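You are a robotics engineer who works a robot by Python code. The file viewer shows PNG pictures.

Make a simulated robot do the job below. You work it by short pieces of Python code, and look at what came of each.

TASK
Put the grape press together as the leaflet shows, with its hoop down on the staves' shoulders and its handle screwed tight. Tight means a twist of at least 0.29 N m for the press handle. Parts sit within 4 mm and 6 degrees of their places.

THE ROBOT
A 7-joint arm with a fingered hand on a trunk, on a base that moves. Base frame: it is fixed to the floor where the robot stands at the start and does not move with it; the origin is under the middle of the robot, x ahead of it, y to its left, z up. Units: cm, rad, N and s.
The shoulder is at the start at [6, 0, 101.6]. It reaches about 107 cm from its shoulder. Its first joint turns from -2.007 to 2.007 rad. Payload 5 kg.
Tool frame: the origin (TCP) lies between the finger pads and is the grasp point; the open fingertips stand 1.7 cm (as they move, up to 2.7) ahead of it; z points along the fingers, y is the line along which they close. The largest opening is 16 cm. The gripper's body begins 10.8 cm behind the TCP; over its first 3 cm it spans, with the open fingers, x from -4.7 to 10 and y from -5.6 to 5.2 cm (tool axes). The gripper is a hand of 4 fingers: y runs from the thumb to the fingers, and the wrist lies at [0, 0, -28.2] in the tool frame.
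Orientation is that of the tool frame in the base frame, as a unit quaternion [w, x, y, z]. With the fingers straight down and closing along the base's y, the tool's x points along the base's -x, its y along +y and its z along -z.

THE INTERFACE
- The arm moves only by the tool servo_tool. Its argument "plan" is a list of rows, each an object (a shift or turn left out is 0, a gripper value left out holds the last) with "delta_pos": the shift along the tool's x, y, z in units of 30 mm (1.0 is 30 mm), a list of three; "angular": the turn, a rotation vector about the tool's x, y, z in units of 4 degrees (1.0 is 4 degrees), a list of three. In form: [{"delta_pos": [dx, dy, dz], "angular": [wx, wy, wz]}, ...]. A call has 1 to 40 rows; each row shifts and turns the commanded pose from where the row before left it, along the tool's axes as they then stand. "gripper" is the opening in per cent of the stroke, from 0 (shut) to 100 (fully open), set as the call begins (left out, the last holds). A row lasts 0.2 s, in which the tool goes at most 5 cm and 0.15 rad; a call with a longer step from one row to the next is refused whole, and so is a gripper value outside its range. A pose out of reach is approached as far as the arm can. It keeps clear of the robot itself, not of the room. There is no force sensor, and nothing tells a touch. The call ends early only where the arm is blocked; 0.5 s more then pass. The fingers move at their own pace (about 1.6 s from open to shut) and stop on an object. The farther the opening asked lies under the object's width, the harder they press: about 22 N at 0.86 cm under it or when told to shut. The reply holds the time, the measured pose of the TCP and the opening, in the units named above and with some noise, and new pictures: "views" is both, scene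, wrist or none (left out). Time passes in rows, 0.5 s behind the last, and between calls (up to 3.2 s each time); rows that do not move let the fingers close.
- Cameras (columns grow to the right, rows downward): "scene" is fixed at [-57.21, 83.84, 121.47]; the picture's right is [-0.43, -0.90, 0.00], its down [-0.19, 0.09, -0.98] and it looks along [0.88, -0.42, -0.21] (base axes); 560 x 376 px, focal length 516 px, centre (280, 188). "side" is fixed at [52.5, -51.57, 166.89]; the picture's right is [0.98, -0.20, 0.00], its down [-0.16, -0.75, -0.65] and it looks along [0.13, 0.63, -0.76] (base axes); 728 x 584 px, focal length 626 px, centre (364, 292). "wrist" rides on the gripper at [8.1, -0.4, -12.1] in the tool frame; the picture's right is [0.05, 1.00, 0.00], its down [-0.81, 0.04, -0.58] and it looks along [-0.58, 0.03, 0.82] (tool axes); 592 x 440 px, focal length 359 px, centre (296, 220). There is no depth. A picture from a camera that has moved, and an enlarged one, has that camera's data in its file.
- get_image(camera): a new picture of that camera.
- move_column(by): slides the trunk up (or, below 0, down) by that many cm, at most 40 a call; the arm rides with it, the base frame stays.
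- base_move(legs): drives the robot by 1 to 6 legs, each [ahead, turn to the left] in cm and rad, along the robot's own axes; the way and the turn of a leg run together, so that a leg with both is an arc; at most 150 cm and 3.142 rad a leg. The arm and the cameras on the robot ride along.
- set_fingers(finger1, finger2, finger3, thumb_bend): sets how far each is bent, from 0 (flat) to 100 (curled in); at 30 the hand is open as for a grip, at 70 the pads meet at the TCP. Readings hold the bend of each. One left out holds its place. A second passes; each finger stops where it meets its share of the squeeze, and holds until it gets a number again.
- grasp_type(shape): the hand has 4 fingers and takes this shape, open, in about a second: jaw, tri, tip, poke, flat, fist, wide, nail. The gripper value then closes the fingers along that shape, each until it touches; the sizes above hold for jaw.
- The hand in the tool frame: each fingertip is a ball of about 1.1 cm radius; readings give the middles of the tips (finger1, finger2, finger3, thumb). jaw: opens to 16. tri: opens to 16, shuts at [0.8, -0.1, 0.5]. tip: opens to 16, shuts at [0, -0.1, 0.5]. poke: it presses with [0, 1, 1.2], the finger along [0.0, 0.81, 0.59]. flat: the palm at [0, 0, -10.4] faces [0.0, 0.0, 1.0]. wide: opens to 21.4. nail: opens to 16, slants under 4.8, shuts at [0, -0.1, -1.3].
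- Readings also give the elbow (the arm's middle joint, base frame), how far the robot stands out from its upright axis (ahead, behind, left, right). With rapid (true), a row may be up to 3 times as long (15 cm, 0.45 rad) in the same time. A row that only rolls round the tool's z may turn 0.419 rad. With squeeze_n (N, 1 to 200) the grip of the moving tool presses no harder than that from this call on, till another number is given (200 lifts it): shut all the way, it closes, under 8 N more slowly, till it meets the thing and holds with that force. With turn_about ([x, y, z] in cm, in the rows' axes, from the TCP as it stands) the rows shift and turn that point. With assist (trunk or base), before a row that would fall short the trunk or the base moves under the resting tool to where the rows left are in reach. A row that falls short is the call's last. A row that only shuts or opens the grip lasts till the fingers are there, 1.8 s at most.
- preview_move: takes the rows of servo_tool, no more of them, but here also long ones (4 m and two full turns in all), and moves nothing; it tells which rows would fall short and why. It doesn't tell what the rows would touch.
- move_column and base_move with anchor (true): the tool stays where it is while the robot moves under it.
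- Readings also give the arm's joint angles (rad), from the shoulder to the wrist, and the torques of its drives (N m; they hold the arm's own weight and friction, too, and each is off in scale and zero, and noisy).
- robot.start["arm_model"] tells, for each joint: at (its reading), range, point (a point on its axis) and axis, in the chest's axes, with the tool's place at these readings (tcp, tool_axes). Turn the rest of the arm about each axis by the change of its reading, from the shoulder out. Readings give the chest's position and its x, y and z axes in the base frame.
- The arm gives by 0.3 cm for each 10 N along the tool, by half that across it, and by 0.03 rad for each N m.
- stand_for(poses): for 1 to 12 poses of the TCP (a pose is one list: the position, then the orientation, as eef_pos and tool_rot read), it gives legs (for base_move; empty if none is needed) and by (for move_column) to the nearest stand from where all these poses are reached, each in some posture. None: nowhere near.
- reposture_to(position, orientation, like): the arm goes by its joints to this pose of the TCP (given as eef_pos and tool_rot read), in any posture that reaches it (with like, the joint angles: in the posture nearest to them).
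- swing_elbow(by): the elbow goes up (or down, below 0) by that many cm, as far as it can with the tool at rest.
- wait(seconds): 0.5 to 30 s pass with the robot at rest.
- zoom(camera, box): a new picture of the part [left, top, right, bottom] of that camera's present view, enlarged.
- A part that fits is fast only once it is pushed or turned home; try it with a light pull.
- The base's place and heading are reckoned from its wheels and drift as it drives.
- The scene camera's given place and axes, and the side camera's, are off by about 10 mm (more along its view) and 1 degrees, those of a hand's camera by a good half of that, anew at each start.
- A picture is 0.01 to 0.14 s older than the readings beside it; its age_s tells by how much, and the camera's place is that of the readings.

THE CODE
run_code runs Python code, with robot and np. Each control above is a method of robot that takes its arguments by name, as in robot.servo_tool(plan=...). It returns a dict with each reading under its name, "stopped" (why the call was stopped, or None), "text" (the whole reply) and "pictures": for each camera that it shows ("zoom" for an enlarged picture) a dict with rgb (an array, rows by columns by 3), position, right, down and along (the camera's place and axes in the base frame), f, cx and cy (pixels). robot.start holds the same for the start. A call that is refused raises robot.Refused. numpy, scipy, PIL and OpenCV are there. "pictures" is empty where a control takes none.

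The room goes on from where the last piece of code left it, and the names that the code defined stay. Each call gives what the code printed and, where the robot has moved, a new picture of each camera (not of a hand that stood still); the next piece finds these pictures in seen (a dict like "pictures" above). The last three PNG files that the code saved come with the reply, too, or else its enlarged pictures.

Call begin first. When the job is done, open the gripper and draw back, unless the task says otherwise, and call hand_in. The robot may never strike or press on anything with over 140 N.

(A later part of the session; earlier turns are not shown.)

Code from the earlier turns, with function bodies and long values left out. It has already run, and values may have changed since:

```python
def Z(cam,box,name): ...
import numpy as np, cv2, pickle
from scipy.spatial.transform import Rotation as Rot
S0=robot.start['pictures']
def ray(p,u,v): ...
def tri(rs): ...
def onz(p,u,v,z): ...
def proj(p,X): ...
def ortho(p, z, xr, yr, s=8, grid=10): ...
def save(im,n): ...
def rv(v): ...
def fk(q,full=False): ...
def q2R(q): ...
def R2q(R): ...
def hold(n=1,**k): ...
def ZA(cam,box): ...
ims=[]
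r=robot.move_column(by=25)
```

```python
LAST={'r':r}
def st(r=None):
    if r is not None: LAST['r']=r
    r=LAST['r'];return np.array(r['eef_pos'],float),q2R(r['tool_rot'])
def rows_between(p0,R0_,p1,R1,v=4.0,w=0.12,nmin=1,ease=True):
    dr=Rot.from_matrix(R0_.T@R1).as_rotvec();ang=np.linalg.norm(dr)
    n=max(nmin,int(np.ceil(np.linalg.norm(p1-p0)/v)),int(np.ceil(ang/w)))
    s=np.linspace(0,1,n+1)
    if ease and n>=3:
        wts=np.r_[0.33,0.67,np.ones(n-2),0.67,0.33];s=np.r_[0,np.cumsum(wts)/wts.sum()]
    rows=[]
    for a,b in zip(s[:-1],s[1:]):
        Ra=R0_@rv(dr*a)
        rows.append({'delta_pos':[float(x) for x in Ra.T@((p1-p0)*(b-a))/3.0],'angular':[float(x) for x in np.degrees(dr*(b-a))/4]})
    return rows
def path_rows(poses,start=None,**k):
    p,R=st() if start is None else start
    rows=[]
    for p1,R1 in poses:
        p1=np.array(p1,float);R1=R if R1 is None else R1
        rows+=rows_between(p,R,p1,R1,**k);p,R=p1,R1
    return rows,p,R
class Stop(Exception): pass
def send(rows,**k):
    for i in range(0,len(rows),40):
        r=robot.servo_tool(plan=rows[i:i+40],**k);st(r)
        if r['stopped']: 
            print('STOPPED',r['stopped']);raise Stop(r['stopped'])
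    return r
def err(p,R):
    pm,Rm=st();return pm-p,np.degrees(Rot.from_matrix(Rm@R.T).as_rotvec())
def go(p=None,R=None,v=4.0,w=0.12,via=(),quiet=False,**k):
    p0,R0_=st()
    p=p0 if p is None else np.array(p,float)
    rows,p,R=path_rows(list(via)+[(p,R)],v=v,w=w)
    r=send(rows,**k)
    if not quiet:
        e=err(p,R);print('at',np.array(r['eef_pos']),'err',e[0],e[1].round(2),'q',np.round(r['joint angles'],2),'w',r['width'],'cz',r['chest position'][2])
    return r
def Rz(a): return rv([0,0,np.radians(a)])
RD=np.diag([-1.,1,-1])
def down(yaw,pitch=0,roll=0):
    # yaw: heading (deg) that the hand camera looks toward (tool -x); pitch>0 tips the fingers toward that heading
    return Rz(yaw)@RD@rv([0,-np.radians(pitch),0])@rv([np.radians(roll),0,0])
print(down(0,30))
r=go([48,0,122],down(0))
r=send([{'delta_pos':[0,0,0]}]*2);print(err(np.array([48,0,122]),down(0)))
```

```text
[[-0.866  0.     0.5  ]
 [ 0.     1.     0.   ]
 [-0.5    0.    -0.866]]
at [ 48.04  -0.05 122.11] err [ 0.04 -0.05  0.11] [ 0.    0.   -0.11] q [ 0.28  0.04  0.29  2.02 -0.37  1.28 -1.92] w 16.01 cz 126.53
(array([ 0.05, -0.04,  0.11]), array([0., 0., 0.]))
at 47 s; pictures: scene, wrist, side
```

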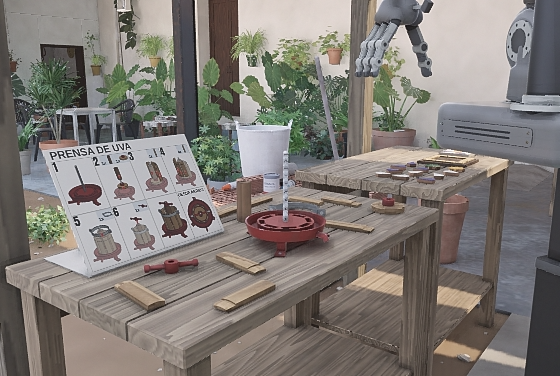

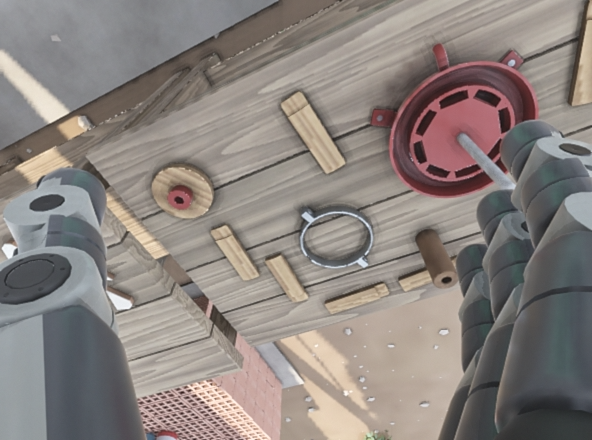

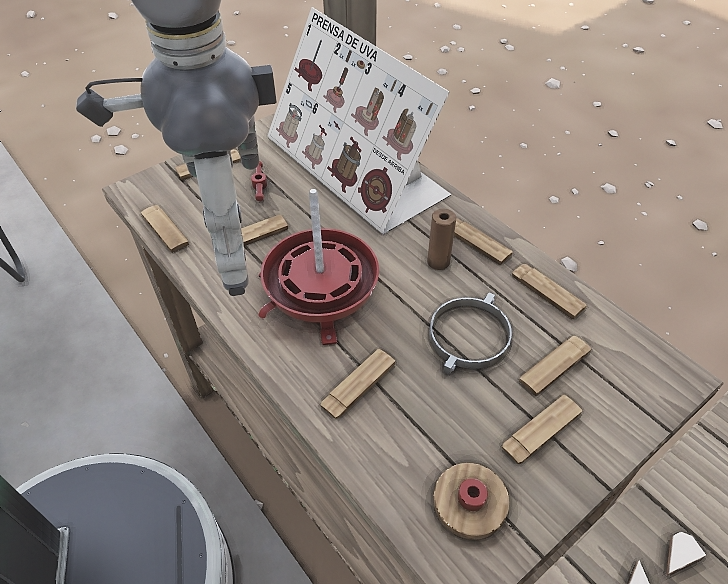

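```python
TH=np.radians(25.5);U=np.array([np.cos(TH),np.sin(TH),0]);V=np.array([-np.sin(TH),np.cos(TH),0])
for uv in [(0,145),(250,490)]: print(onz(S0['side'],*uv,0)@U)
r=robot.base_move(legs=[[0,-0.47],[12.3,0],[0,0.915]]);st(r);print(r['text'])
```

```text
35.21654058836968
42.50602333790937
t: 51.7
eef_pos: [54.47, 14.86, 122.04]
tool_rot: [0.0, -0.22, 0.976, -0.001]
width: 16.01
shape: jaw
bend: [30.0, 30.0, 30.0, 29.0]
fingertips: [[3.0, 9.06, 0.65], [0.04, 9.13, 0.63], [-2.95, 9.12, 0.68], [0.0, -9.26, 0.34]]
joint angles: [0.283, 0.038, 0.288, 2.021, -0.367, 1.274, -1.915]
joint torques: [1.17, -16.02, 0.22, -7.7, 0.25, 0.13, 0.12]
elbow: [21.72, -0.96, 165.01]
trunk travel left (down, up): [-87.5, 11.5]
robot x, y, heading: [11.07, -5.94, 0.445]
stands out: [53.8, 30.2, 34.5, 34.5]
chest position: [11.07, -5.68, 126.67]
chest axes: [[0.9035, 0.4286, -0.0001], [-0.4286, 0.9035, 0.0001], [0.0001, -0.0001, 1.0]]
at 52 s; pictures: scene, wrist, side
```

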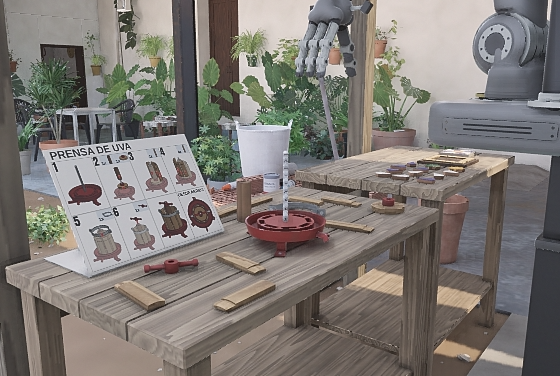

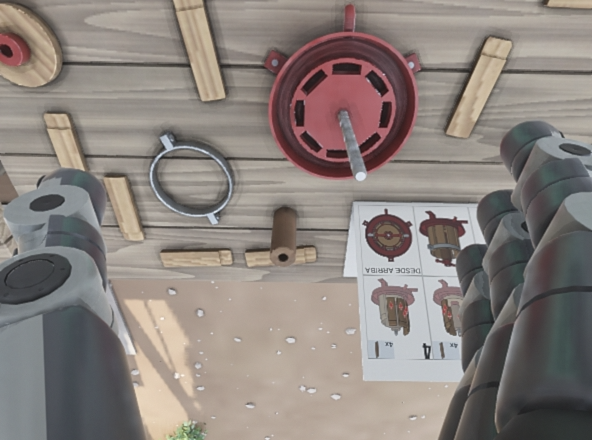

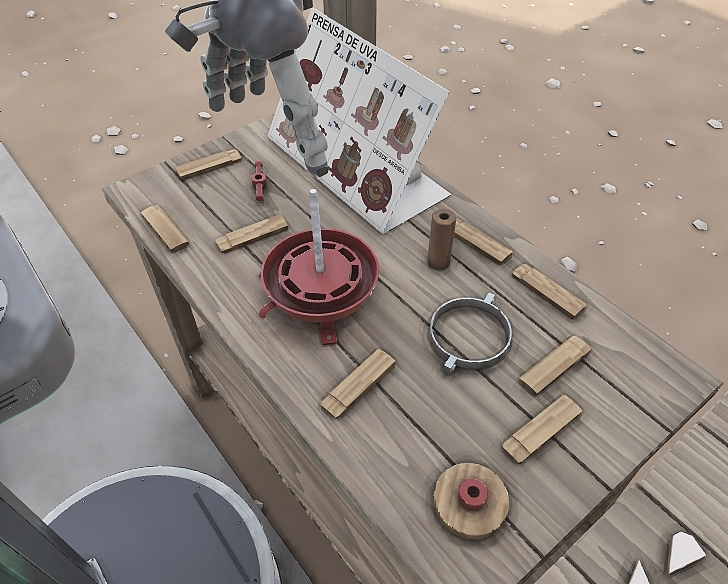

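```python
def snap(cam='wrist',box=None):
    r=robot.get_image(camera=cam) if box is None else robot.zoom(camera=cam,box=[float(b) for b in box])
    p=dict(list(r['pictures'].values())[0]);p['cam']=cam
    p['tp'],p['tR']=st();p['q']=LAST['r']['joint angles']
    return p
def settle(t=0.5):
    r=robot.wait(seconds=t);st(r);return r
def prev(poses):
    p,R=st();rows=[]
    for p1,R1 in poses:
        p1=np.array(p1,float);R1=R if R1 is None else R1
        rows.append({'delta_pos':[float(x) for x in R.T@(p1-p)/3],'angular':[float(x) for x in np.degrees(Rot.from_matrix(R.T@R1).as_rotvec())/4]});p,R=p1,R1
    return robot.preview_move(plan=rows)
C=np.array([60.5,25.1,84.0])
def hd(y): return np.array([np.cos(np.radians(y)),np.sin(np.radians(y)),0])
st(robot.grasp_type(shape='wide'))
CAL=[]
poses=[(25.5,0,12,112),(65,0,10,110),(25.5,-15,3,109),(-20,0,14,110),(-65,0,8,110),(-110,0,12,112),(-155,0,7,110),(-200,0,8,110),(-240,0,10,112)]
P=[(np.r_[(C-hd(y)*d)[:2],z],down(y,pt)) for y,pt,d,z in poses]
print(prev(P)['text'])
```

```text
every row is in reach
fingertips at the last pose, as now bent (base frame): [[56.8, 8.0, 113.1], [55.3, 10.6, 113.0], [53.8, 13.2, 113.0], [75.7, 22.4, 113.4]]
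at 53 s; pictures: scene, wrist, side
```

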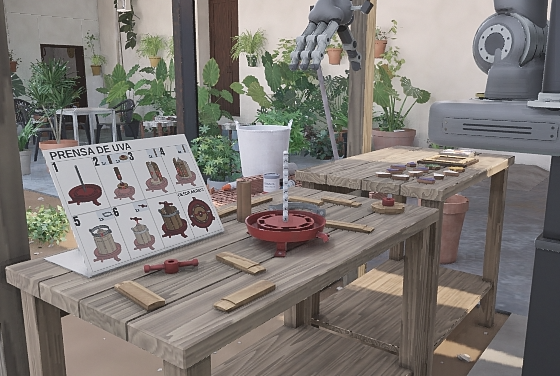

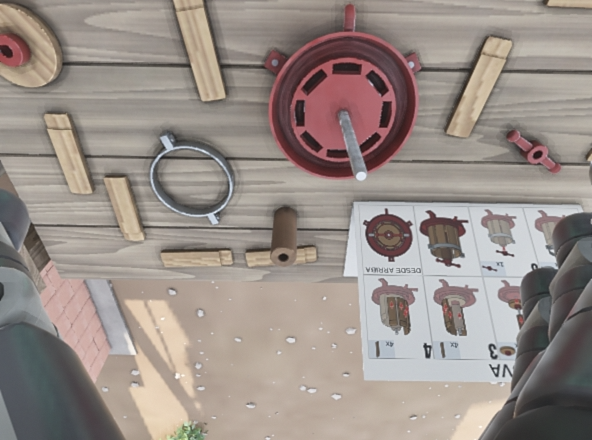

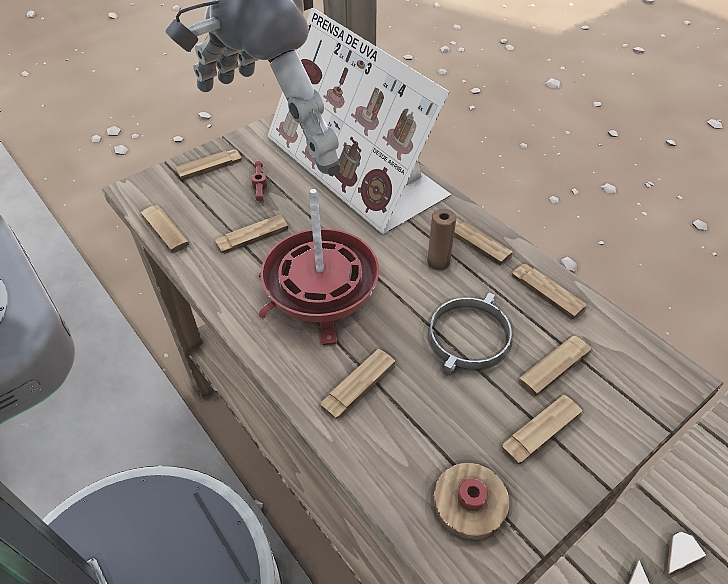

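```python
CAL.append(snap())
def zbox(p,X,half,W=592,H=440):
    u,v=proj(p,X);hw=half*W/H
    u=np.clip(u,hw,W-hw);v=np.clip(v,half,H-half)
    return [u-hw,v-half,u+hw,v+half]
CALZ=[snap('wrist',zbox(CAL[-1],C,70))]
for p,R in P:
    go(p,R,w=0.14);settle()
    CAL.append(snap());CALZ.append(snap('wrist',zbox(CAL[-1],C,90)))
def mosaic(ims,nc,s=1):
    ims=[cv2.resize(i,None,fx=s,fy=s,interpolation=cv2.INTER_AREA) if s!=1 else i for i in ims]
    h=max(i.shape[0] for i in ims);w=max(i.shape[1] for i in ims)
    nr=-(-len(ims)//nc);M=np.zeros((h*nr,w*nc,3),np.uint8)
    for k,i in enumerate(ims): M[k//nc*h:k//nc*h+i.shape[0],k%nc*w:k%nc*w+i.shape[1]]=i
    return M
save(mosaic([c['rgb'] for c in CAL[1:]],3,0.7),'a.png');save(mosaic([c['rgb'] for c in CALZ[1:]],3,0.7),'b.png')
print({k:v for k,v in CALZ[1].items() if k!='rgb'},zbox(CAL[1],C,90))
```

```text
at [ 49.65  19.89 111.96] err [-0.019 -0.044 -0.04 ] [-0.11 -0.03 -0.21] q [ 0.17  0.14  0.36  2.2  -0.32  0.95 -1.59] w 21.34 cz 126.67
at [ 56.35  16.2  109.97] err [ 0.076  0.163 -0.03 ] [ 0.12 -0.19  0.35] q [ 0.33  0.27  0.38  2.1  -0.38  0.92 -2.38] w 21.34 cz 126.67
at [ 57.63  23.74 109.1 ] err [-0.162 -0.068  0.1  ] [-0.17  0.16  0.03] q [ 0.08  0.56  0.26  1.7  -0.49  1.37 -1.75] w 21.34 cz 126.67
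at [ 47.42  29.97 110.06] err [0.076 0.082 0.06 ] [ 0.23 -0.04 -0.28] q [-0.22  0.28  0.18  2.07 -0.31  0.93 -0.59] w 21.35 cz 126.67
at [ 57.09  32.25 109.8 ] err [-0.029 -0.1   -0.2  ] [-0.04  0.16 -0.25] q [-0.28  0.46  0.    1.78 -0.29  1.05  0.  ] w 21.35 cz 126.67
at [ 64.74  36.44 112.08] err [0.136 0.064 0.08 ] [0.09 0.07 0.21] q [-0.36  0.63 -0.17  1.44 -0.24  1.27  0.6 ] w 21.35 cz 126.67
at [ 66.76  28.12 109.98] err [-0.084  0.062 -0.02 ] [-0.41  0.26 -0.04] q [-0.38  0.6  -0.36  1.59 -0.08  1.18  1.2 ] w 21.35 cz 126.67
at [ 68.02  22.28 110.05] err [ 0.002 -0.084  0.05 ] [ 0.3  -0.29 -0.28] q [-0.43  0.6  -0.56  1.66  0.06  1.16  1.79] w 21.35 cz 126.67
at [ 65.41  16.32 112.06] err [-0.09 -0.12  0.06] [ 0.23 -0.53 -0.16] q [-0.56  0.52 -0.79  1.82  0.13  1.14  2.34] w 21.35 cz 126.67
{'position': array([ 42.48,  16.09, 124.13]), 'right': array([-0.473,  0.881,  0.001]), 'down': array([0.72 , 0.386, 0.577]), 'along': array([ 0.508,  0.274, -0.817]), 'f': 877.1, 'cx': 308.5, 'cy': 352.2, 'age_s': 0.107, 'cam': 'wrist', 'tp': array([ 49.67,  19.87, 111.98]), 'tR': array([[-0.904, -0.427,  0.   ],
       [-0.427,  0.904, -0.002],
       [ 0.   , -0.002, -1.   ]]), 'q': [0.169, 0.145, 0.356, 2.196, -0.319, 0.946, -1.592]} [np.float64(169.7897953109879), np.float64(75.93084648216293), np.float64(411.9716134928061), np.float64(255.93084648216293)]
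at 74 s; pictures: scene, wrist, side, a.png, b.png
```

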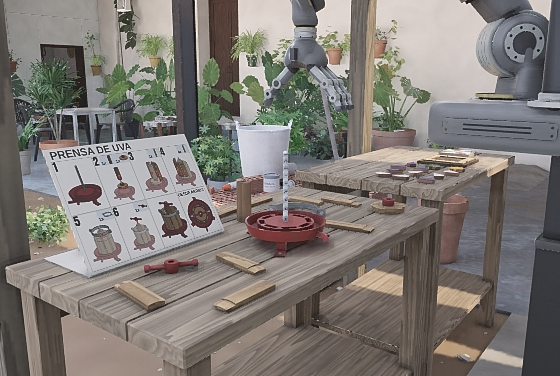

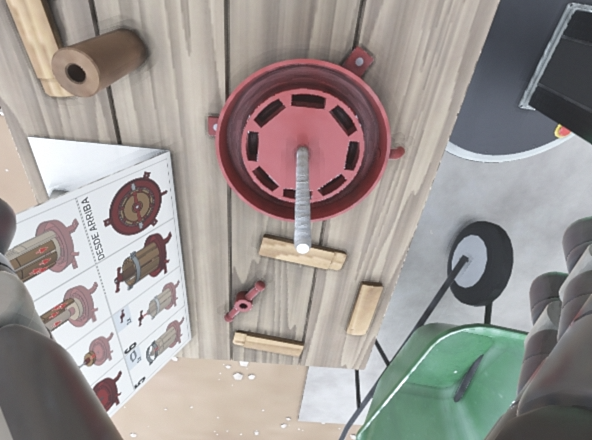

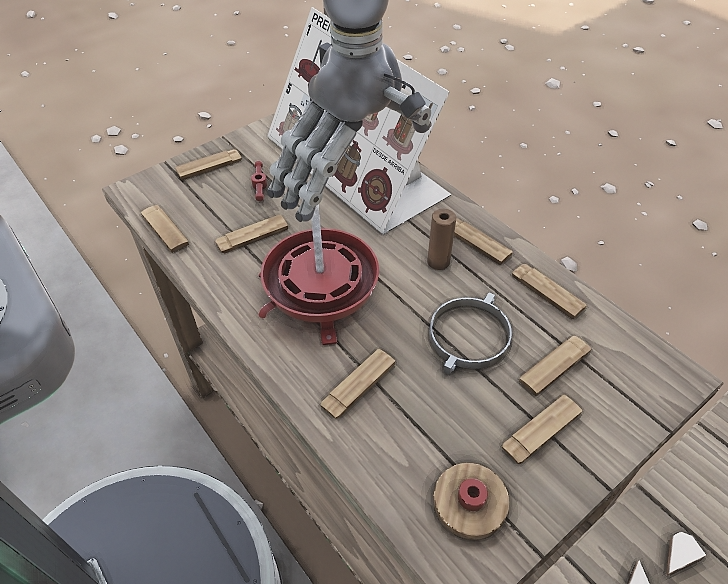

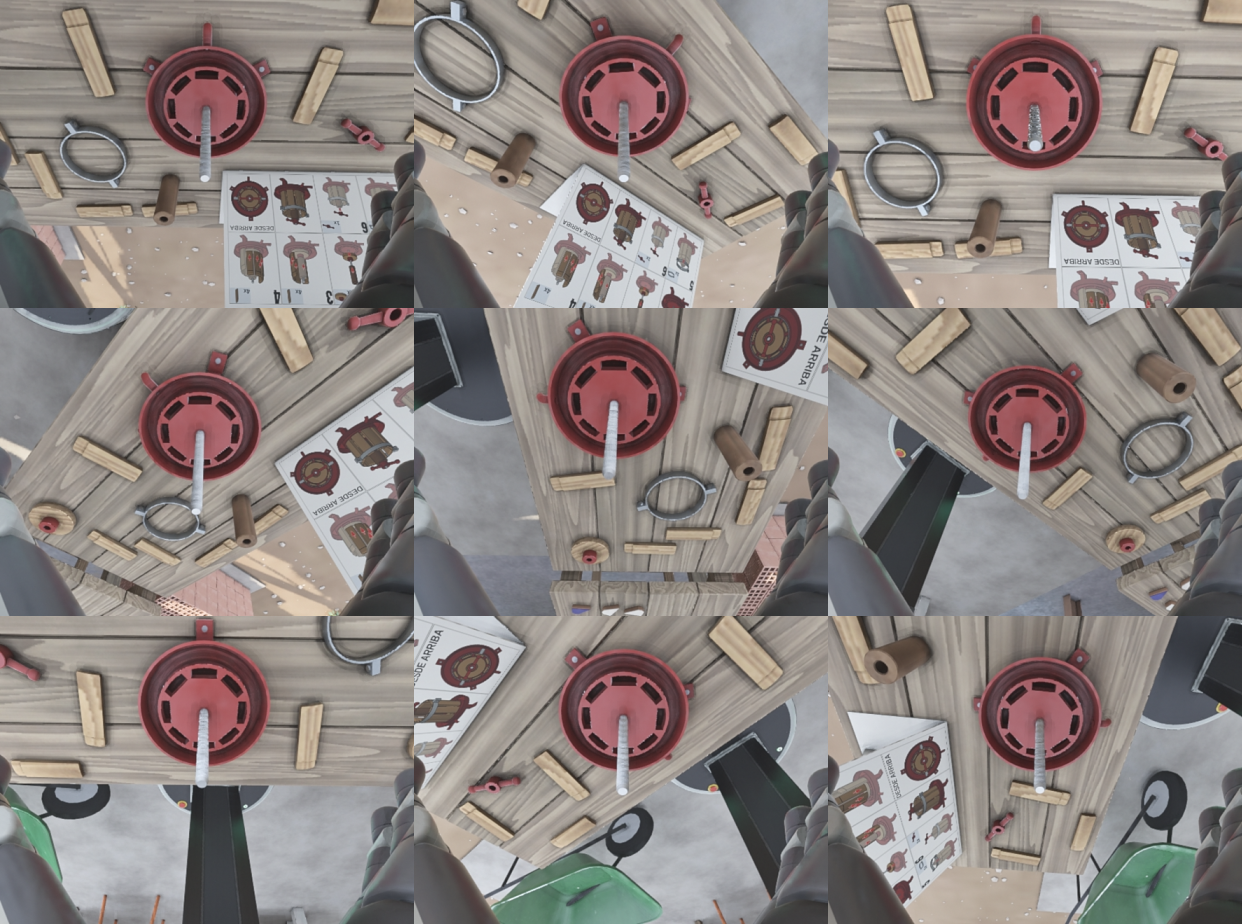

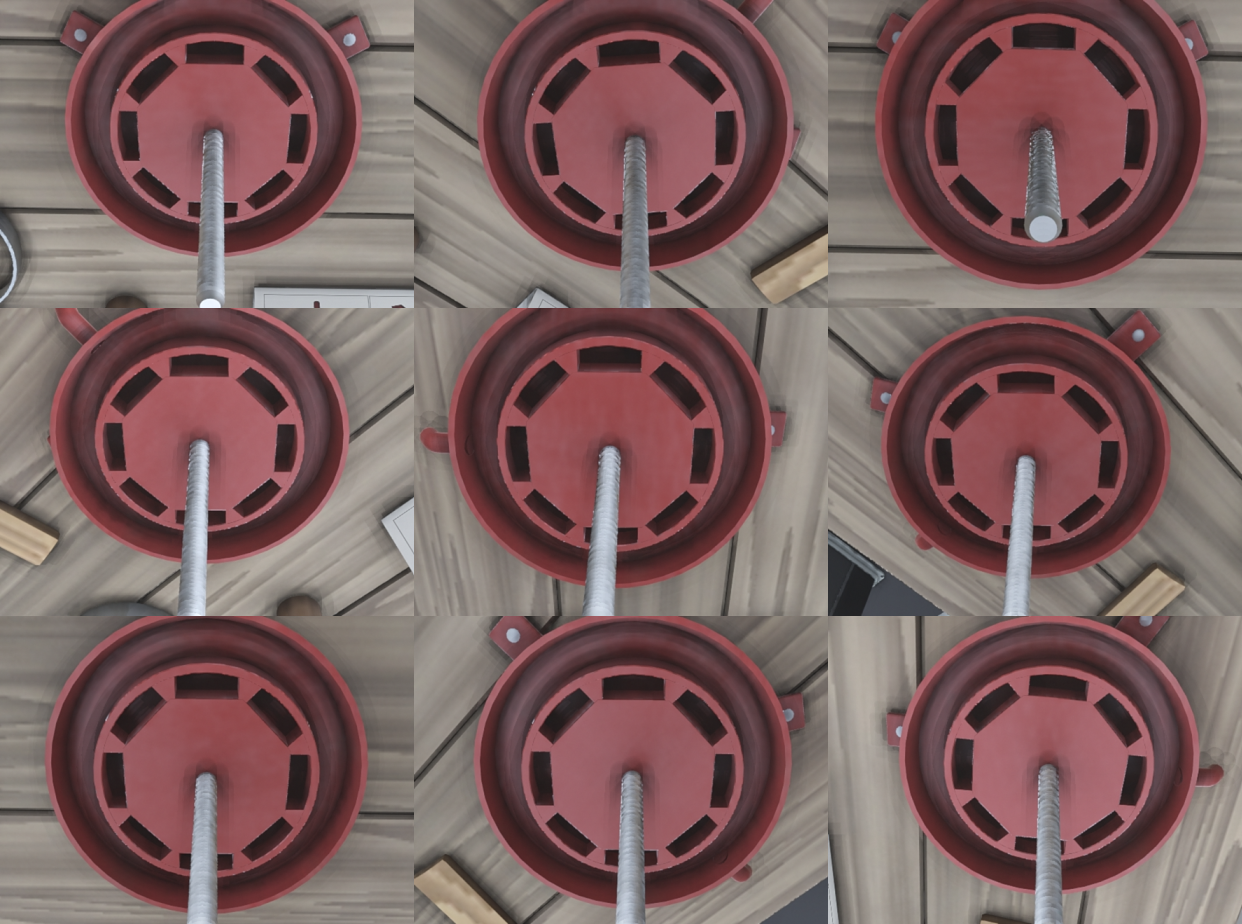

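```python
def Rt(y,pt,ro): return down(y,pt,ro)
CAMP=np.array([8.1,-0.4,-12.1]);CAMD=np.array([-0.577,0.03,0.816])
def look(X,R,dist,off=(0,0)):
    d=CAMD+off[0]*np.array([0,1,0])+off[1]*np.array([-0.816,0,-0.577]);d/=np.linalg.norm(d)
    return np.array(X)-R@(CAMP+d*dist)
P2=[]
for y,pt,ro,dist,off in [(-155,-25,0,40,(0,0)),(-110,-20,25,40,(0,0)),(-65,10,-25,44,(0.2,0)),(-20,-30,0,40,(-0.3,0)),(25.5,25,0,45,(0,-0.25)),(25.5,-10,28,42,(0.1,0)),(25.5,-10,-28,42,(-0.1,0.1))]:
    R=down(y,pt,ro);p=look(C,R,dist,off);P2.append((p,R));print(p,p-28.2*R[:,2],(p+R@[0,13,0])[2],(p+R@[0,-13,0])[2])
print(prev(P2)['text'])
```

```text
[ 64.6    27.895 108.953] [ 53.799  22.858 134.51 ] 108.95258037737247 108.95258037737247
[ 70.576  29.516 106.94 ] [ 78.785  17.226 130.956] 101.77706439071359 112.10247720185826
[35.785 34.886 97.616] [ 23.108  33.872 122.785] 103.02622877290692 92.20508751401054
[ 61.782  36.161 107.924] [ 75.032  31.339 132.346] 107.92377382812072 107.92377382812072
[ 42.817  15.657 107.574] [ 32.06   10.527 133.132] 107.5741522234749 107.5741522234749
[ 47.206  25.245 108.137] [ 45.409  39.056 132.658] 102.1267811531059 114.14760125921379
[ 48.912  12.661 105.884] [ 58.514   2.573 130.405] 111.89435436452993 99.87353425842207
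would fall short: row 5, 6 (row 5: joint 4 at its end (1 is at the shoulder); short by 4.4 cm and 0.192 rad; another posture of the arm reaches the last pose; with assist the robot looks for a place from which the rows are in reach)
fingertips at the last pose, as now bent (base frame): [[43.1, 21.0, 113.0], [45.7, 22.3, 112.4], [48.4, 23.5, 111.9], [53.1, 2.3, 101.7]]
at 74 s; pictures: scene, wrist, side
```

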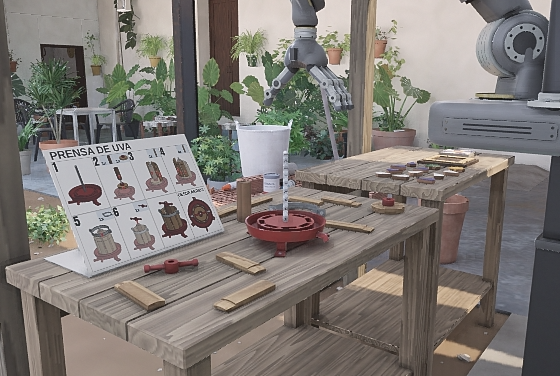

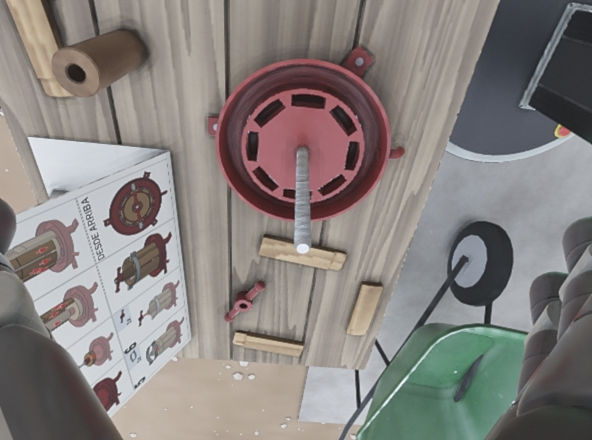

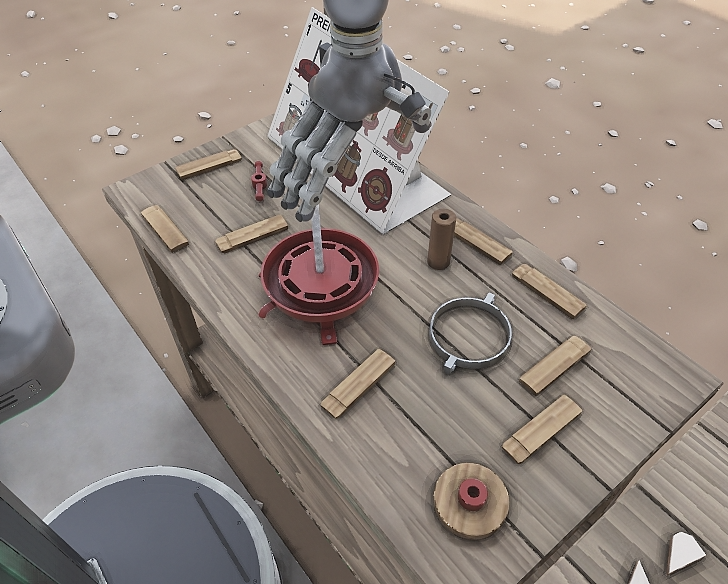

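```python
P2=[]
for y,pt,ro,dist,off in [(-155,-25,0,42,(0,0)),(-155,20,0,48,(0,-0.3)),(-110,-20,-22,48,(0,0)),(-20,-30,0,42,(-0.3,0)),(25.5,-10,25,48,(0.1,0)),(25.5,-10,-25,50,(-0.1,-0.1))]:
    R=down(y,pt,ro);p=look(C,R,dist,off);P2.append((p,R));print(p,p-28.2*R[:,2],(p+R@[0,13,0])[2],(p+R@[0,-13,0])[2])
t=prev(P2)['text'];print(t)
```

```text
[ 64.898  28.1   110.92 ] [ 54.096  23.063 136.478] 110.91968600340324 110.91968600340324
[ 76.546  33.663 112.916] [ 85.287  37.739 139.415] 112.9157503263364 112.9157503263364
[ 53.472  38.264 113.926] [ 40.486  33.473 138.496] 118.50259278189658 109.3502014420989
[ 61.794  36.712 109.846] [ 75.044  31.889 134.268] 109.84640788881634 109.84640788881634
[ 44.848  24.351 113.664] [ 43.723  37.018 138.834] 108.25368524322444 119.07482650212081
[ 54.713  11.582 116.406] [ 63.85    2.735 141.576] 121.81648108046213 110.99533982156575
would fall short: row 2 (row 2: the arm is stretched; short by 1.2 cm and 0.07 rad; another posture of the arm reaches the last pose; with assist the robot looks for a place from which the rows are in reach)
fingertips at the last pose, as now bent (base frame): [[48.7, 20.2, 122.9], [51.4, 21.5, 122.4], [54.1, 22.6, 121.8], [59.1, 1.1, 112.8]]
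at 74 s; pictures: scene, wrist, side
```

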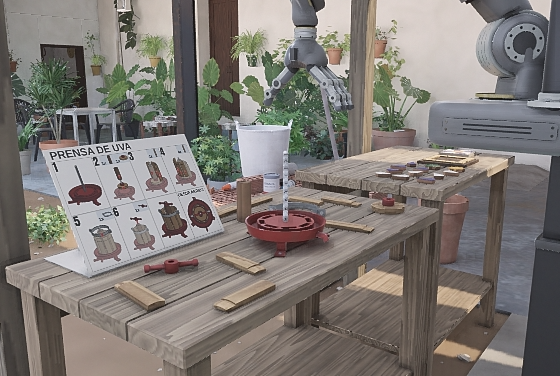

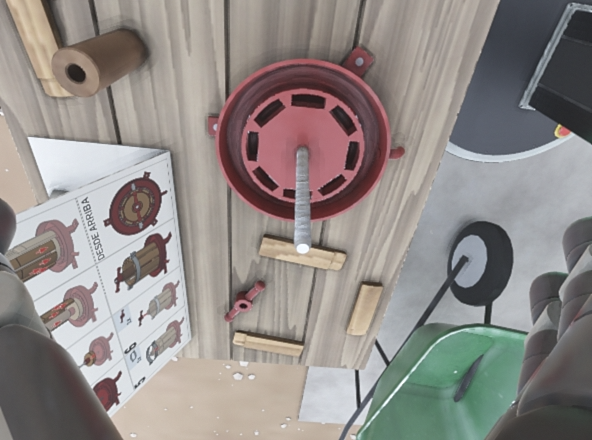

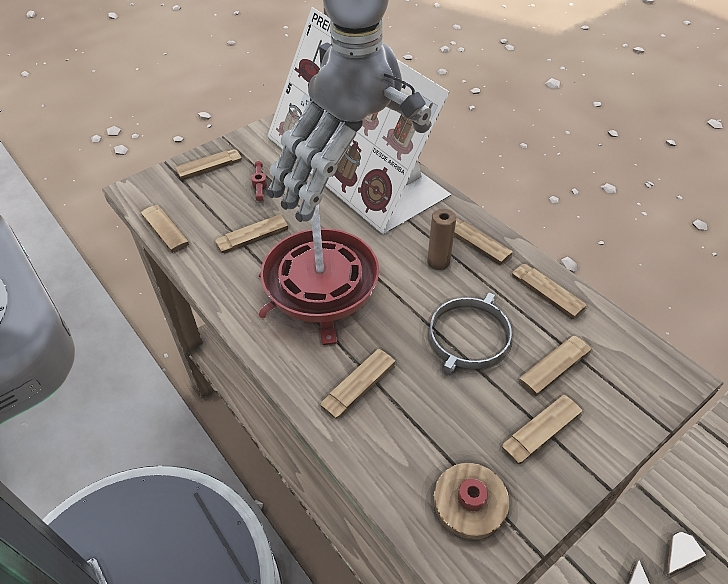

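```python
P2.pop(1)
for i,(p,R) in enumerate(P2):
    go(p,R,w=0.14);settle()
    CAL.append(snap());CALZ.append(snap('wrist',zbox(CAL[-1],C,90)))
    if i==0:
        SZ=[snap('wrist',zbox(CAL[-1],C+hd(25.5+a)*6,37)) for a in (0,45,90,135)]
save(mosaic([c['rgb'] for c in CAL[10:]],3,0.7),'a.png');save(mosaic([c['rgb'] for c in SZ],2),'b.png')
```

```text
at [ 64.86  28.26 110.96] err [-0.038  0.16   0.04 ] [ 0.04  0.04 -0.13] q [-0.53  0.34 -0.41  2.06  0.09  0.39  1.49] w 21.35 cz 126.67
at [ 53.49  38.16 113.76] err [ 0.018 -0.104 -0.166] [-0.15  0.13  0.3 ] q [-1.08  0.28 -0.59  2.11 -0.47  0.46  1.57] w 21.35 cz 126.69
at [ 61.86  36.8  109.9 ] err [0.066 0.088 0.054] [ 0.25 -0.02  0.02] q [ 0.04  0.86  0.24  1.21 -0.27  1.69 -1.23] w 21.35 cz 126.64
at [ 44.97  24.27 113.56] err [ 0.122 -0.081 -0.104] [0.24 0.09 0.33] q [-0.29  0.34  0.28  1.97 -0.82  1.49 -1.28] w 21.35 cz 126.64
at [ 54.6   11.48 116.51] err [-0.113 -0.102  0.104] [ 0.04 -0.36  0.25] q [ 0.42  0.27  0.11  1.96 -0.06  1.45 -2.44] w 21.35 cz 126.64
at 90 s; pictures: scene, wrist, side, a.png, b.png
```

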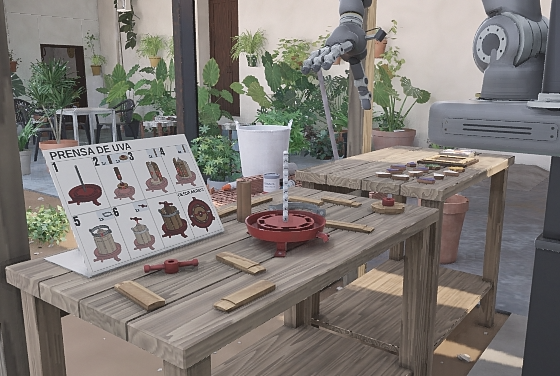

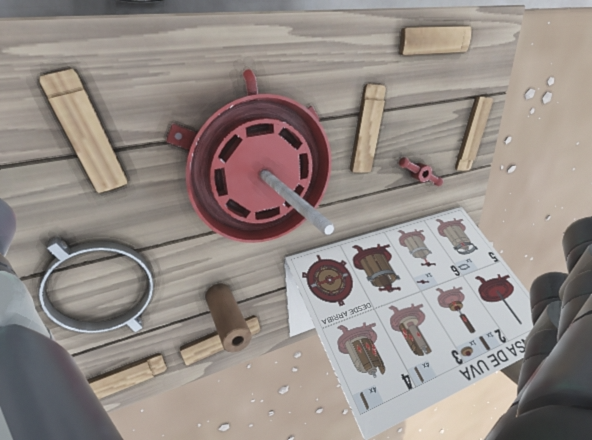

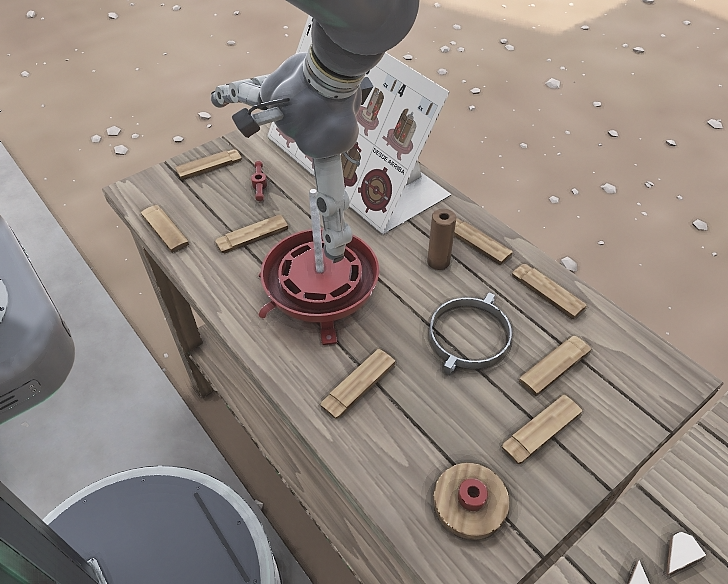

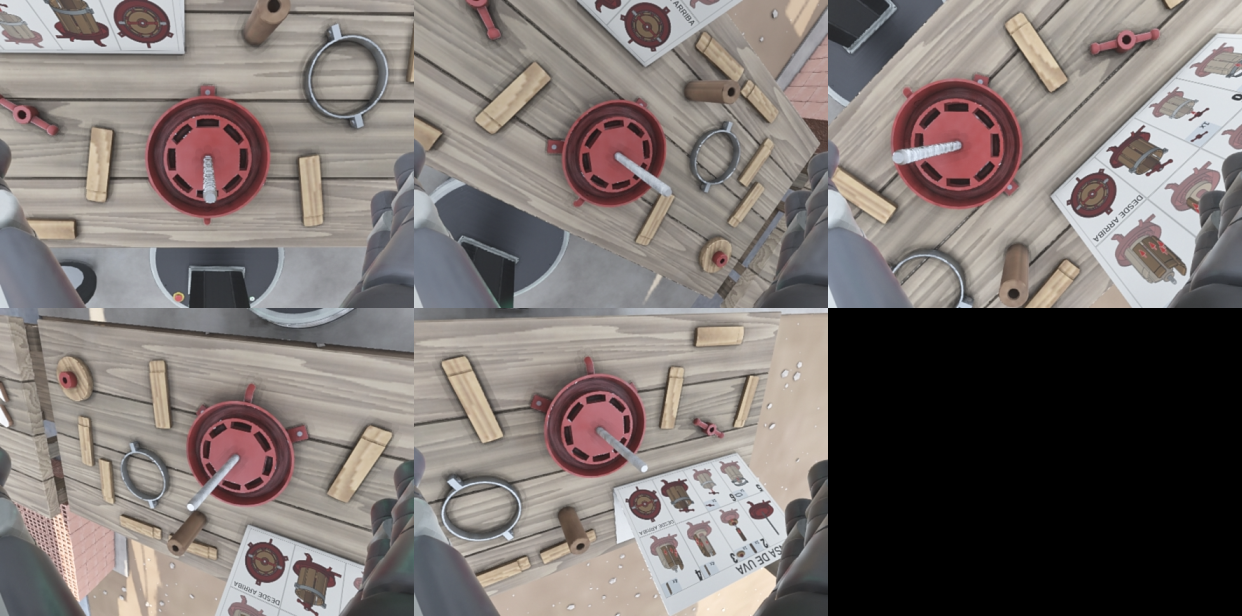

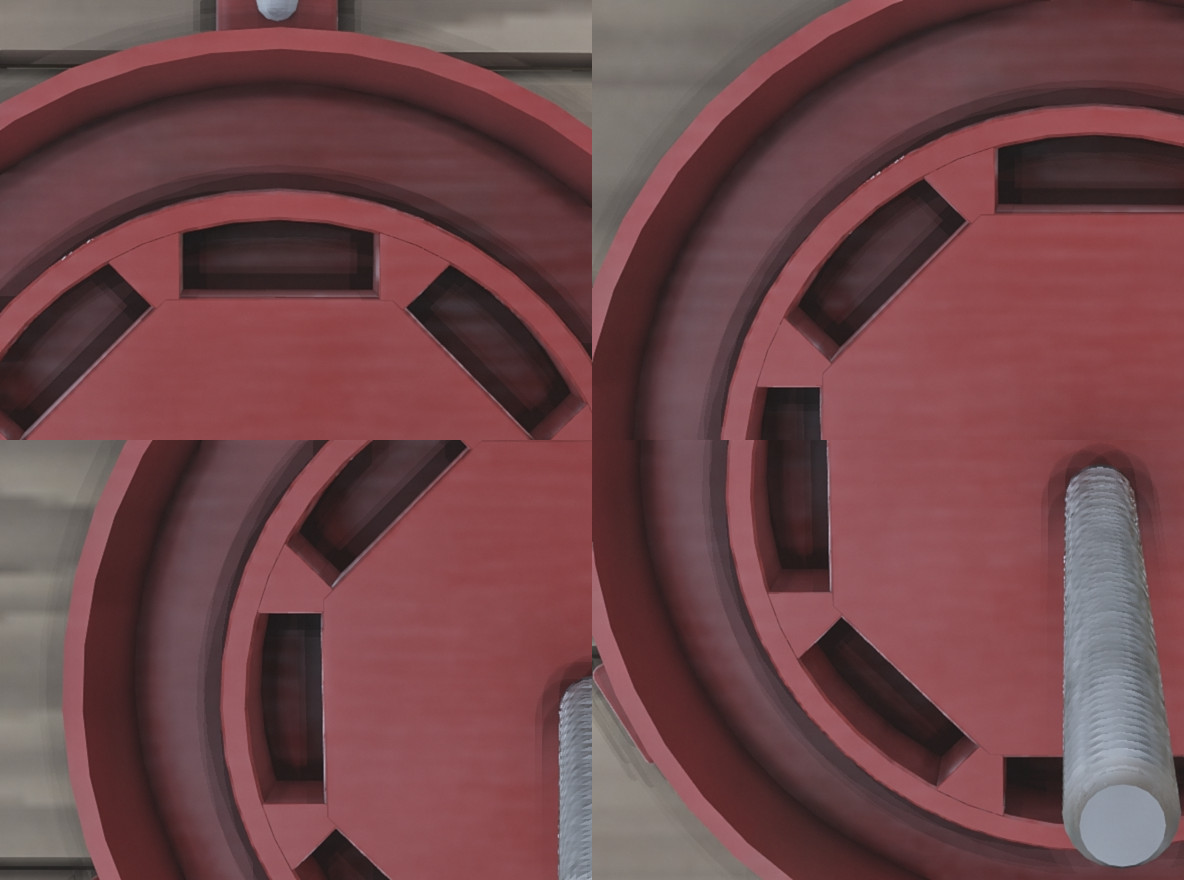

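```python
from scipy.optimize import least_squares
from scipy.ndimage import map_coordinates,gaussian_filter
def camR(p): return np.array([p['right'],p['down'],p['along']],float).T
# nominal hand-eye from readings
HEp0=np.mean([c['tR'].T@(np.array(c['position'])-c['tp']) for c in CAL],0)
HER0=Rot.from_matrix([c['tR'].T@camR(c) for c in CAL]).mean().as_matrix()
print(HEp0,HER0, np.std([c['tR'].T@(np.array(c['position'])-c['tp']) for c in CAL],0))
print(repr(CAL[3]['right'][0]),CAL[3]['tR'][0,0])
def withcam(p,pos,R):
    q=dict(p);q['position']=pos;q['right']=R[:,0];q['down']=R[:,1];q['along']=R[:,2];return q
def wcam(p,he):
    return withcam(p,p['tp']+p['tR']@(HEp0+he[:3]),p['tR']@rv(he[3:6])@HER0)
def templ(s,a=5.2,b=1.9,ro=6.7,rp=7.3,yaw=25.5,half=8):
    xs=np.arange(half,-half,-1/s);X,Y=np.meshgrid(xs,xs,indexing='ij');T=np.where(np.hypot(X,Y)<rp,1.,0.3)
    for k in range(8):
        h=hd(yaw+45*k);r_=X*h[0]+Y*h[1];t_=-X*h[1]+Y*h[0]
        T[(r_>a)&(abs(t_)<b)&(np.hypot(X,Y)<ro)]=0
    return T.astype(np.float32)
T=templ(15);cen=[];ims=[]
for c in CAL:
    o=ortho(c,84,(C[0]-12,C[0]+12),(C[1]-12,C[1]+12),15,0)
    m=cv2.matchTemplate(o[...,0].astype(np.float32),T,cv2.TM_CCOEFF_NORMED);i,j=np.unravel_index(m.argmax(),m.shape)
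    X=np.array([C[0]+12-8-i/15,C[1]+12-8-j/15,84]);cen.append(proj(c,X));print(X,m.max());ims.append(o)
save(mosaic(ims,5,0.7),'a.png')
f=lambda x:np.r_[np.concatenate([proj(wcam(c,x[:6]),x[6:9])-uv for c,uv in zip(CAL,cen)]),x[:3]/0.7*0.5,x[3:6]/0.012*0.5]
s=least_squares(f,np.r_[np.zeros(6),C]);print(s.x,np.degrees(s.x[3:6]),s.fun.std());X0=s.x
```

```text
[  8.114  -0.392 -12.091] [[ 0.052 -0.816 -0.576]
 [ 0.999  0.043  0.03 ]
 [ 0.    -0.577  0.817]] [0.075 0.093 0.093]
np.float64(-0.4784) -0.8705320787031626
[59.1   25.033 84.   ] 0.7768406
[59.1 24.9 84. ] 0.7920045
[59.367 24.767 84.   ] 0.79307437
[59.367 24.967 84.   ] 0.7632968
[59.233 24.967 84.   ] 0.7971951
[59.633 25.233 84.   ] 0.7729522
[59.833 25.167 84.   ] 0.7714475
[59.833 24.767 84.   ] 0.75369257
[59.633 24.633 84.   ] 0.7918341
[59.567 24.767 84.   ] 0.78638315
[59.7 24.9 84. ] 0.8042814
[59.7   25.167 84.   ] 0.76850045
[59.5 25.3 84. ] 0.8042834
[58.9   24.967 84.   ] 0.83443207
[59.167 24.967 84.   ] 0.7867007
[ 0.345  0.368  0.023  0.012 -0.008  0.004 59.5   24.842 83.387] [ 0.694 -0.441  0.245] 0.4628478291587354
at 90 s; pictures: a.png
```

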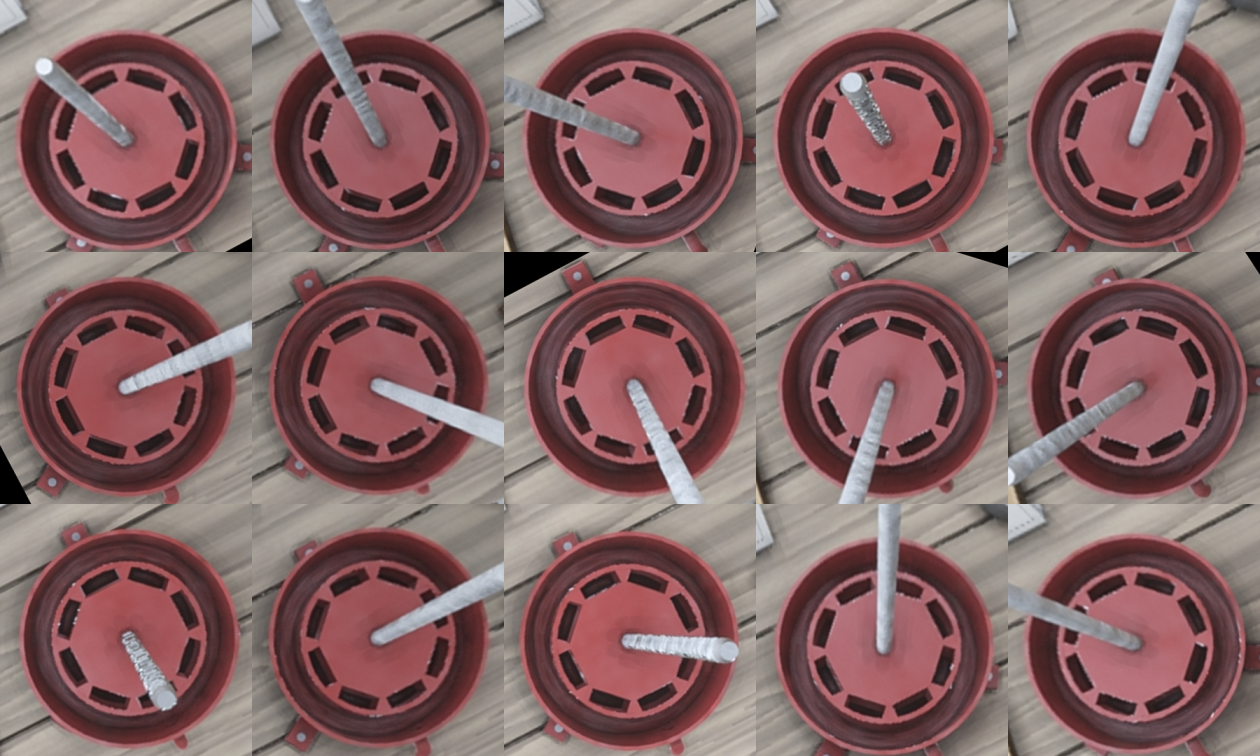

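```python
def wcam2(p,he):
    R=camR(p);U_,_,Vt=np.linalg.svd(R);R=U_@Vt
    tR=R@HER0.T
    return withcam(p,np.array(p['position'])+tR@he[:3],tR@rv(he[3:6])@HER0)
for W in (wcam,wcam2):
    f=lambda x:np.r_[np.concatenate([proj(W(c,x[:6]),x[6:9])-uv for c,uv in zip(CAL,cen)]),x[:3]/0.7*0.5,x[3:6]/0.012*0.5]
    s=least_squares(f,np.r_[np.zeros(6),C]);print(s.x,np.degrees(s.x[3:6]),s.fun.std())
for c in CAL: print(c['tR'].T@(np.array(c['position'])-c['tp']),np.degrees(Rot.from_matrix(c['tR'].T@camR(c)@HER0.T).as_rotvec()))
def samp(img,uv): return map_coordinates(img,[uv[...,1]-0.5,uv[...,0]-0.5],order=1,mode='nearest')
def edge_search(img,uv,n,rad,pol,minabs=3,step=0.5):
    # img float HxW (or HxWxC); n unit normals; pol=+1: brighter along n; 0: any
    ts=np.arange(-rad,rad+1e-6,step);P=uv[:,None,:]+ts[None,:,None]*n[:,None,:]
    tg=np.stack([-n[:,1],n[:,0]],-1)[:,None,:]
    chans=[img] if img.ndim==2 else [img[...,k] for k in range(img.shape[2])]
    gs=[np.gradient(sum(samp(ch,P+tg*o) for o in(-1.5,0,1.5))/3,step,axis=1) for ch in chans]
    if img.ndim==2 and np.any(pol!=0): g=gs[0]*np.reshape(pol,(-1,1))
    else: g=np.sqrt(sum(x*x for x in gs))
    k=np.clip(g.argmax(1),1,len(ts)-2);i=np.arange(len(uv))
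    a,b,c=g[i,k-1],g[i,k],g[i,k+1];den=a-2*b+c
    off=np.where(den<-1e-9,0.5*(a-c)/np.where(den<-1e-9,den,-1),0)
    t=ts[k]+np.clip(off,-1,1)*step
    H,W_=img.shape[:2]
    ok=(b>minabs)&(g.argmax(1)==k)&(uv[:,0]>rad)&(uv[:,0]<W_-rad)&(uv[:,1]>rad)&(uv[:,1]<H-rad)
    return uv+t[:,None]*n,ok,b
def press_pts(pp):
    # pp: x,y,z,yaw,a,b,ro,rp,rr,zr ; returns points, and points nudged toward the bright side, and tangents
    x,y,z,yaw,a,b,ro,rp,rr,zr=pp;P=[];N=[];Tg=[]
    for k in range(8):
        h=hd(yaw+45*k);t=hd(yaw+45*k+90)
        for s_ in np.linspace(-.8,.8,6):
            P.append(h*a+t*b*s_);N.append(-h);Tg.append(t)
            q=h*np.sqrt(ro**2-(b*s_)**2)+t*b*s_;P.append(q);N.append(q/ro);Tg.append(np.cross([0,0,1],q/ro))
        for sg in(-1,1):
            for s_ in(0.3,0.6,0.9):
                P.append(h*(a+s_)+t*b*sg);N.append(t*sg);Tg.append(h)
    for an in np.arange(0,360,7.5):
        h=hd(an);P.append(h*rp);N.append(-h);Tg.append(hd(an+90))
    return np.array(P)+[x,y,z],np.array(N),np.array(Tg)
def normals(c,P,N,Tg):
    uv=proj(c,P);t=proj(c,P+Tg*0.01)-uv;t/=np.linalg.norm(t,axis=1)[:,None];n=np.stack([-t[:,1],t[:,0]],-1)
    if N is not None: n*=np.sign(((proj(c,P+N*0.01)-uv)*n).sum(1))[:,None]
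    return uv,n
def fitall(W,x0,rads=(7,4,3,2.5)):
    x=x0.copy()
    for rad in rads:
        P,N,Tg=press_pts(np.r_[x[6:14],0,0]);obs=[]
        for c in CALZ:
            cc=W(c,x[:6]);uv,n=normals(cc,P,N,Tg)
            m,ok,g=edge_search(gaussian_filter(c['rgb'][...,0].astype(float),0.7),uv,n,rad,1,6);obs.append((m[ok],n[ok],ok))
        def f(x):
            P=press_pts(np.r_[x[6:14],0,0])[0]
            return np.r_[np.concatenate([((proj(W(c,x[:6]),P[ok])-m)*n).sum(1) for c,(m,n,ok) in zip(CALZ,obs)]),x[:3]/0.7,x[3:6]/0.012]
        s=least_squares(f,x,loss='soft_l1',f_scale=0.7,x_scale='jac');x=s.x
        print(rad,x,np.degrees(x[3:6]),len(s.fun),np.median(abs(s.fun)))
    return x
xa=fitall(wcam,np.r_[X0,25.5,5.2,1.9,6.7,7.3]);xb=fitall(wcam2,np.r_[X0,25.5,5.2,1.9,6.7,7.3])
```

```text
[ 0.345  0.368  0.023  0.012 -0.008  0.004 59.5   24.842 83.387] [ 0.694 -0.441  0.245] 0.4628478291587354
[ 0.588  0.364  0.001  0.013 -0.014  0.002 59.513 24.9   83.565] [ 0.727 -0.783  0.129] 0.5528732928417703
[  8.216  -0.313 -12.036] [-0.165 -0.129  0.079]
[  8.121  -0.369 -12.146] [-0.168  0.009  0.014]
[  8.156  -0.385 -12.186] [ 0.051 -0.041  0.02 ]
[  8.103  -0.42  -12.179] [-0.078 -0.    -0.076]
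[  8.039  -0.474 -12.02 ] [ 0.153 -0.006 -0.056]
[  8.158  -0.261 -12.158] [0.01  0.018 0.032]
[  8.198  -0.401 -12.017] [ 0.034 -0.016  0.108]
[  8.058  -0.318 -12.32 ] [0.034 0.128 0.059]
[  8.023  -0.395 -12.094] [ 0.015  0.059 -0.099]
[  7.935  -0.635 -12.091] [ 0.159 -0.134  0.044]
[  8.069  -0.419 -11.999] [-0.043  0.098 -0.042]
[  8.122  -0.331 -12.026] [0.029 0.08  0.039]
[  8.154  -0.528 -12.058] [-0.161  0.026 -0.081]
[  8.207  -0.305 -11.931] [ 0.132 -0.064 -0.022]
[  8.154  -0.33  -12.101] [-0.002 -0.028 -0.02 ]
7 [ 0.423  0.279 -0.034  0.009 -0.009  0.005 59.505 24.846 83.559 27.043  5.424  1.942  6.936  7.474] [ 0.532 -0.521  0.293] 2556 0.6139221430197828
4 [ 0.415  0.229 -0.051  0.008 -0.009  0.005 59.508 24.848 83.575 27.17   5.432  1.942  6.941  7.474] [ 0.466 -0.507  0.261] 2707 0.6378459187053525
3 [ 0.413  0.215 -0.058  0.008 -0.009  0.005 59.509 24.851 83.584 27.162  5.431  1.942  6.94   7.474] [ 0.44  -0.504  0.268] 2606 0.5988892847560936
2.5 [ 0.406  0.205 -0.065  0.007 -0.009  0.005 59.509 24.85  83.588 27.147  5.431  1.943  6.94   7.474] [ 0.426 -0.494  0.271] 2479 0.5490476075751737
7 [ 0.627  0.365 -0.022  0.014 -0.014  0.001 59.519 24.882 83.639 27.254  5.428  1.943  6.938  7.481] [ 0.777 -0.803  0.083] 2384 0.7681006206485568
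4 [ 0.675  0.337  0.021  0.014 -0.016 -0.    59.526 24.888 83.681 27.462  5.44   1.941  6.943  7.477] [ 0.78  -0.897 -0.004] 2619 0.7001503382381882
3 [ 0.667  0.308  0.058  0.013 -0.016 -0.001 59.533 24.891 83.697 27.542  5.434  1.939  6.936  7.469] [ 0.773 -0.914 -0.071] 2445 0.6333668510534995
2.5 [ 0.662  0.29   0.075  0.013 -0.016 -0.002 59.536 24.893 83.705 27.544  5.43   1.938  6.933  7.465] [ 0.757 -0.92  -0.088] 2314 0.5777978044685839
at 90 s; pictures: none, as the robot has not moved
```

```python
def wmix(p,he,al=0.5):
    R=camR(p);U_,_,Vt=np.linalg.svd(R);R=U_@Vt
    tR2=R@HER0.T;tp2=np.array(p['position'])-tR2@HEp0
    tR=p['tR']@rv(al*Rot.from_matrix(p['tR'].T@tR2).as_rotvec())
    pos=(1-al)*(p['tp']+p['tR']@HEp0)+al*np.array(p['position'])
    return withcam(p,pos+tR@he[:3],tR@rv(he[3:6])@HER0)
for al in (0,0.3,0.5,0.7): 
    fitall(lambda p,h:wmix(p,h,al),xa,rads=(4,))
# landmark matching on rectified table images
sift=cv2.SIFT_create(contrastThreshold=0.02)
def feats(c,z=78.5):
    xr=(15,115);yr=(-35,85);s=9
    o=ortho(c,z,xr,yr,s,0);g=cv2.cvtColor(o,cv2.COLOR_RGB2GRAY)
    kp,de=sift.detectAndCompute(g,cv2.erode((g>0).astype(np.uint8),np.ones((15,15))))
    XY=np.array([[xr[1]-k.pt[1]/s,yr[1]-k.pt[0]/s,z] for k in kp]);return XY,proj(c,XY),de
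FT=[feats(wcam(c,xa)) for c in CAL]
print([len(f[0]) for f in FT])
```

```text
4 [ 0.414  0.228 -0.053  0.008 -0.009  0.005 59.509 24.849 83.576 27.171  5.433  1.943  6.941  7.475] [ 0.462 -0.505  0.262] 2689 0.626057419753807
4 [ 0.502  0.294 -0.045  0.011 -0.011  0.003 59.51  24.849 83.588 27.289  5.44   1.944  6.947  7.481] [ 0.608 -0.621  0.185] 2772 0.6671148439115728
4 [ 0.553  0.298 -0.032  0.011 -0.012  0.002 59.516 24.862 83.624 27.342  5.44   1.943  6.947  7.48 ] [ 0.64  -0.7    0.129] 2772 0.6174160947689822
4 [ 0.611  0.308 -0.009  0.012 -0.014  0.001 59.522 24.877 83.662 27.398  5.438  1.943  6.944  7.477] [ 0.676 -0.794  0.079] 2773 0.6866787665287191
[2656, 2505, 2722, 2603, 2800, 2038, 1811, 1241, 1818, 2320, 1853, 2465, 2704, 2831, 3152]
at 90 s; pictures: none, as the robot has not moved
```

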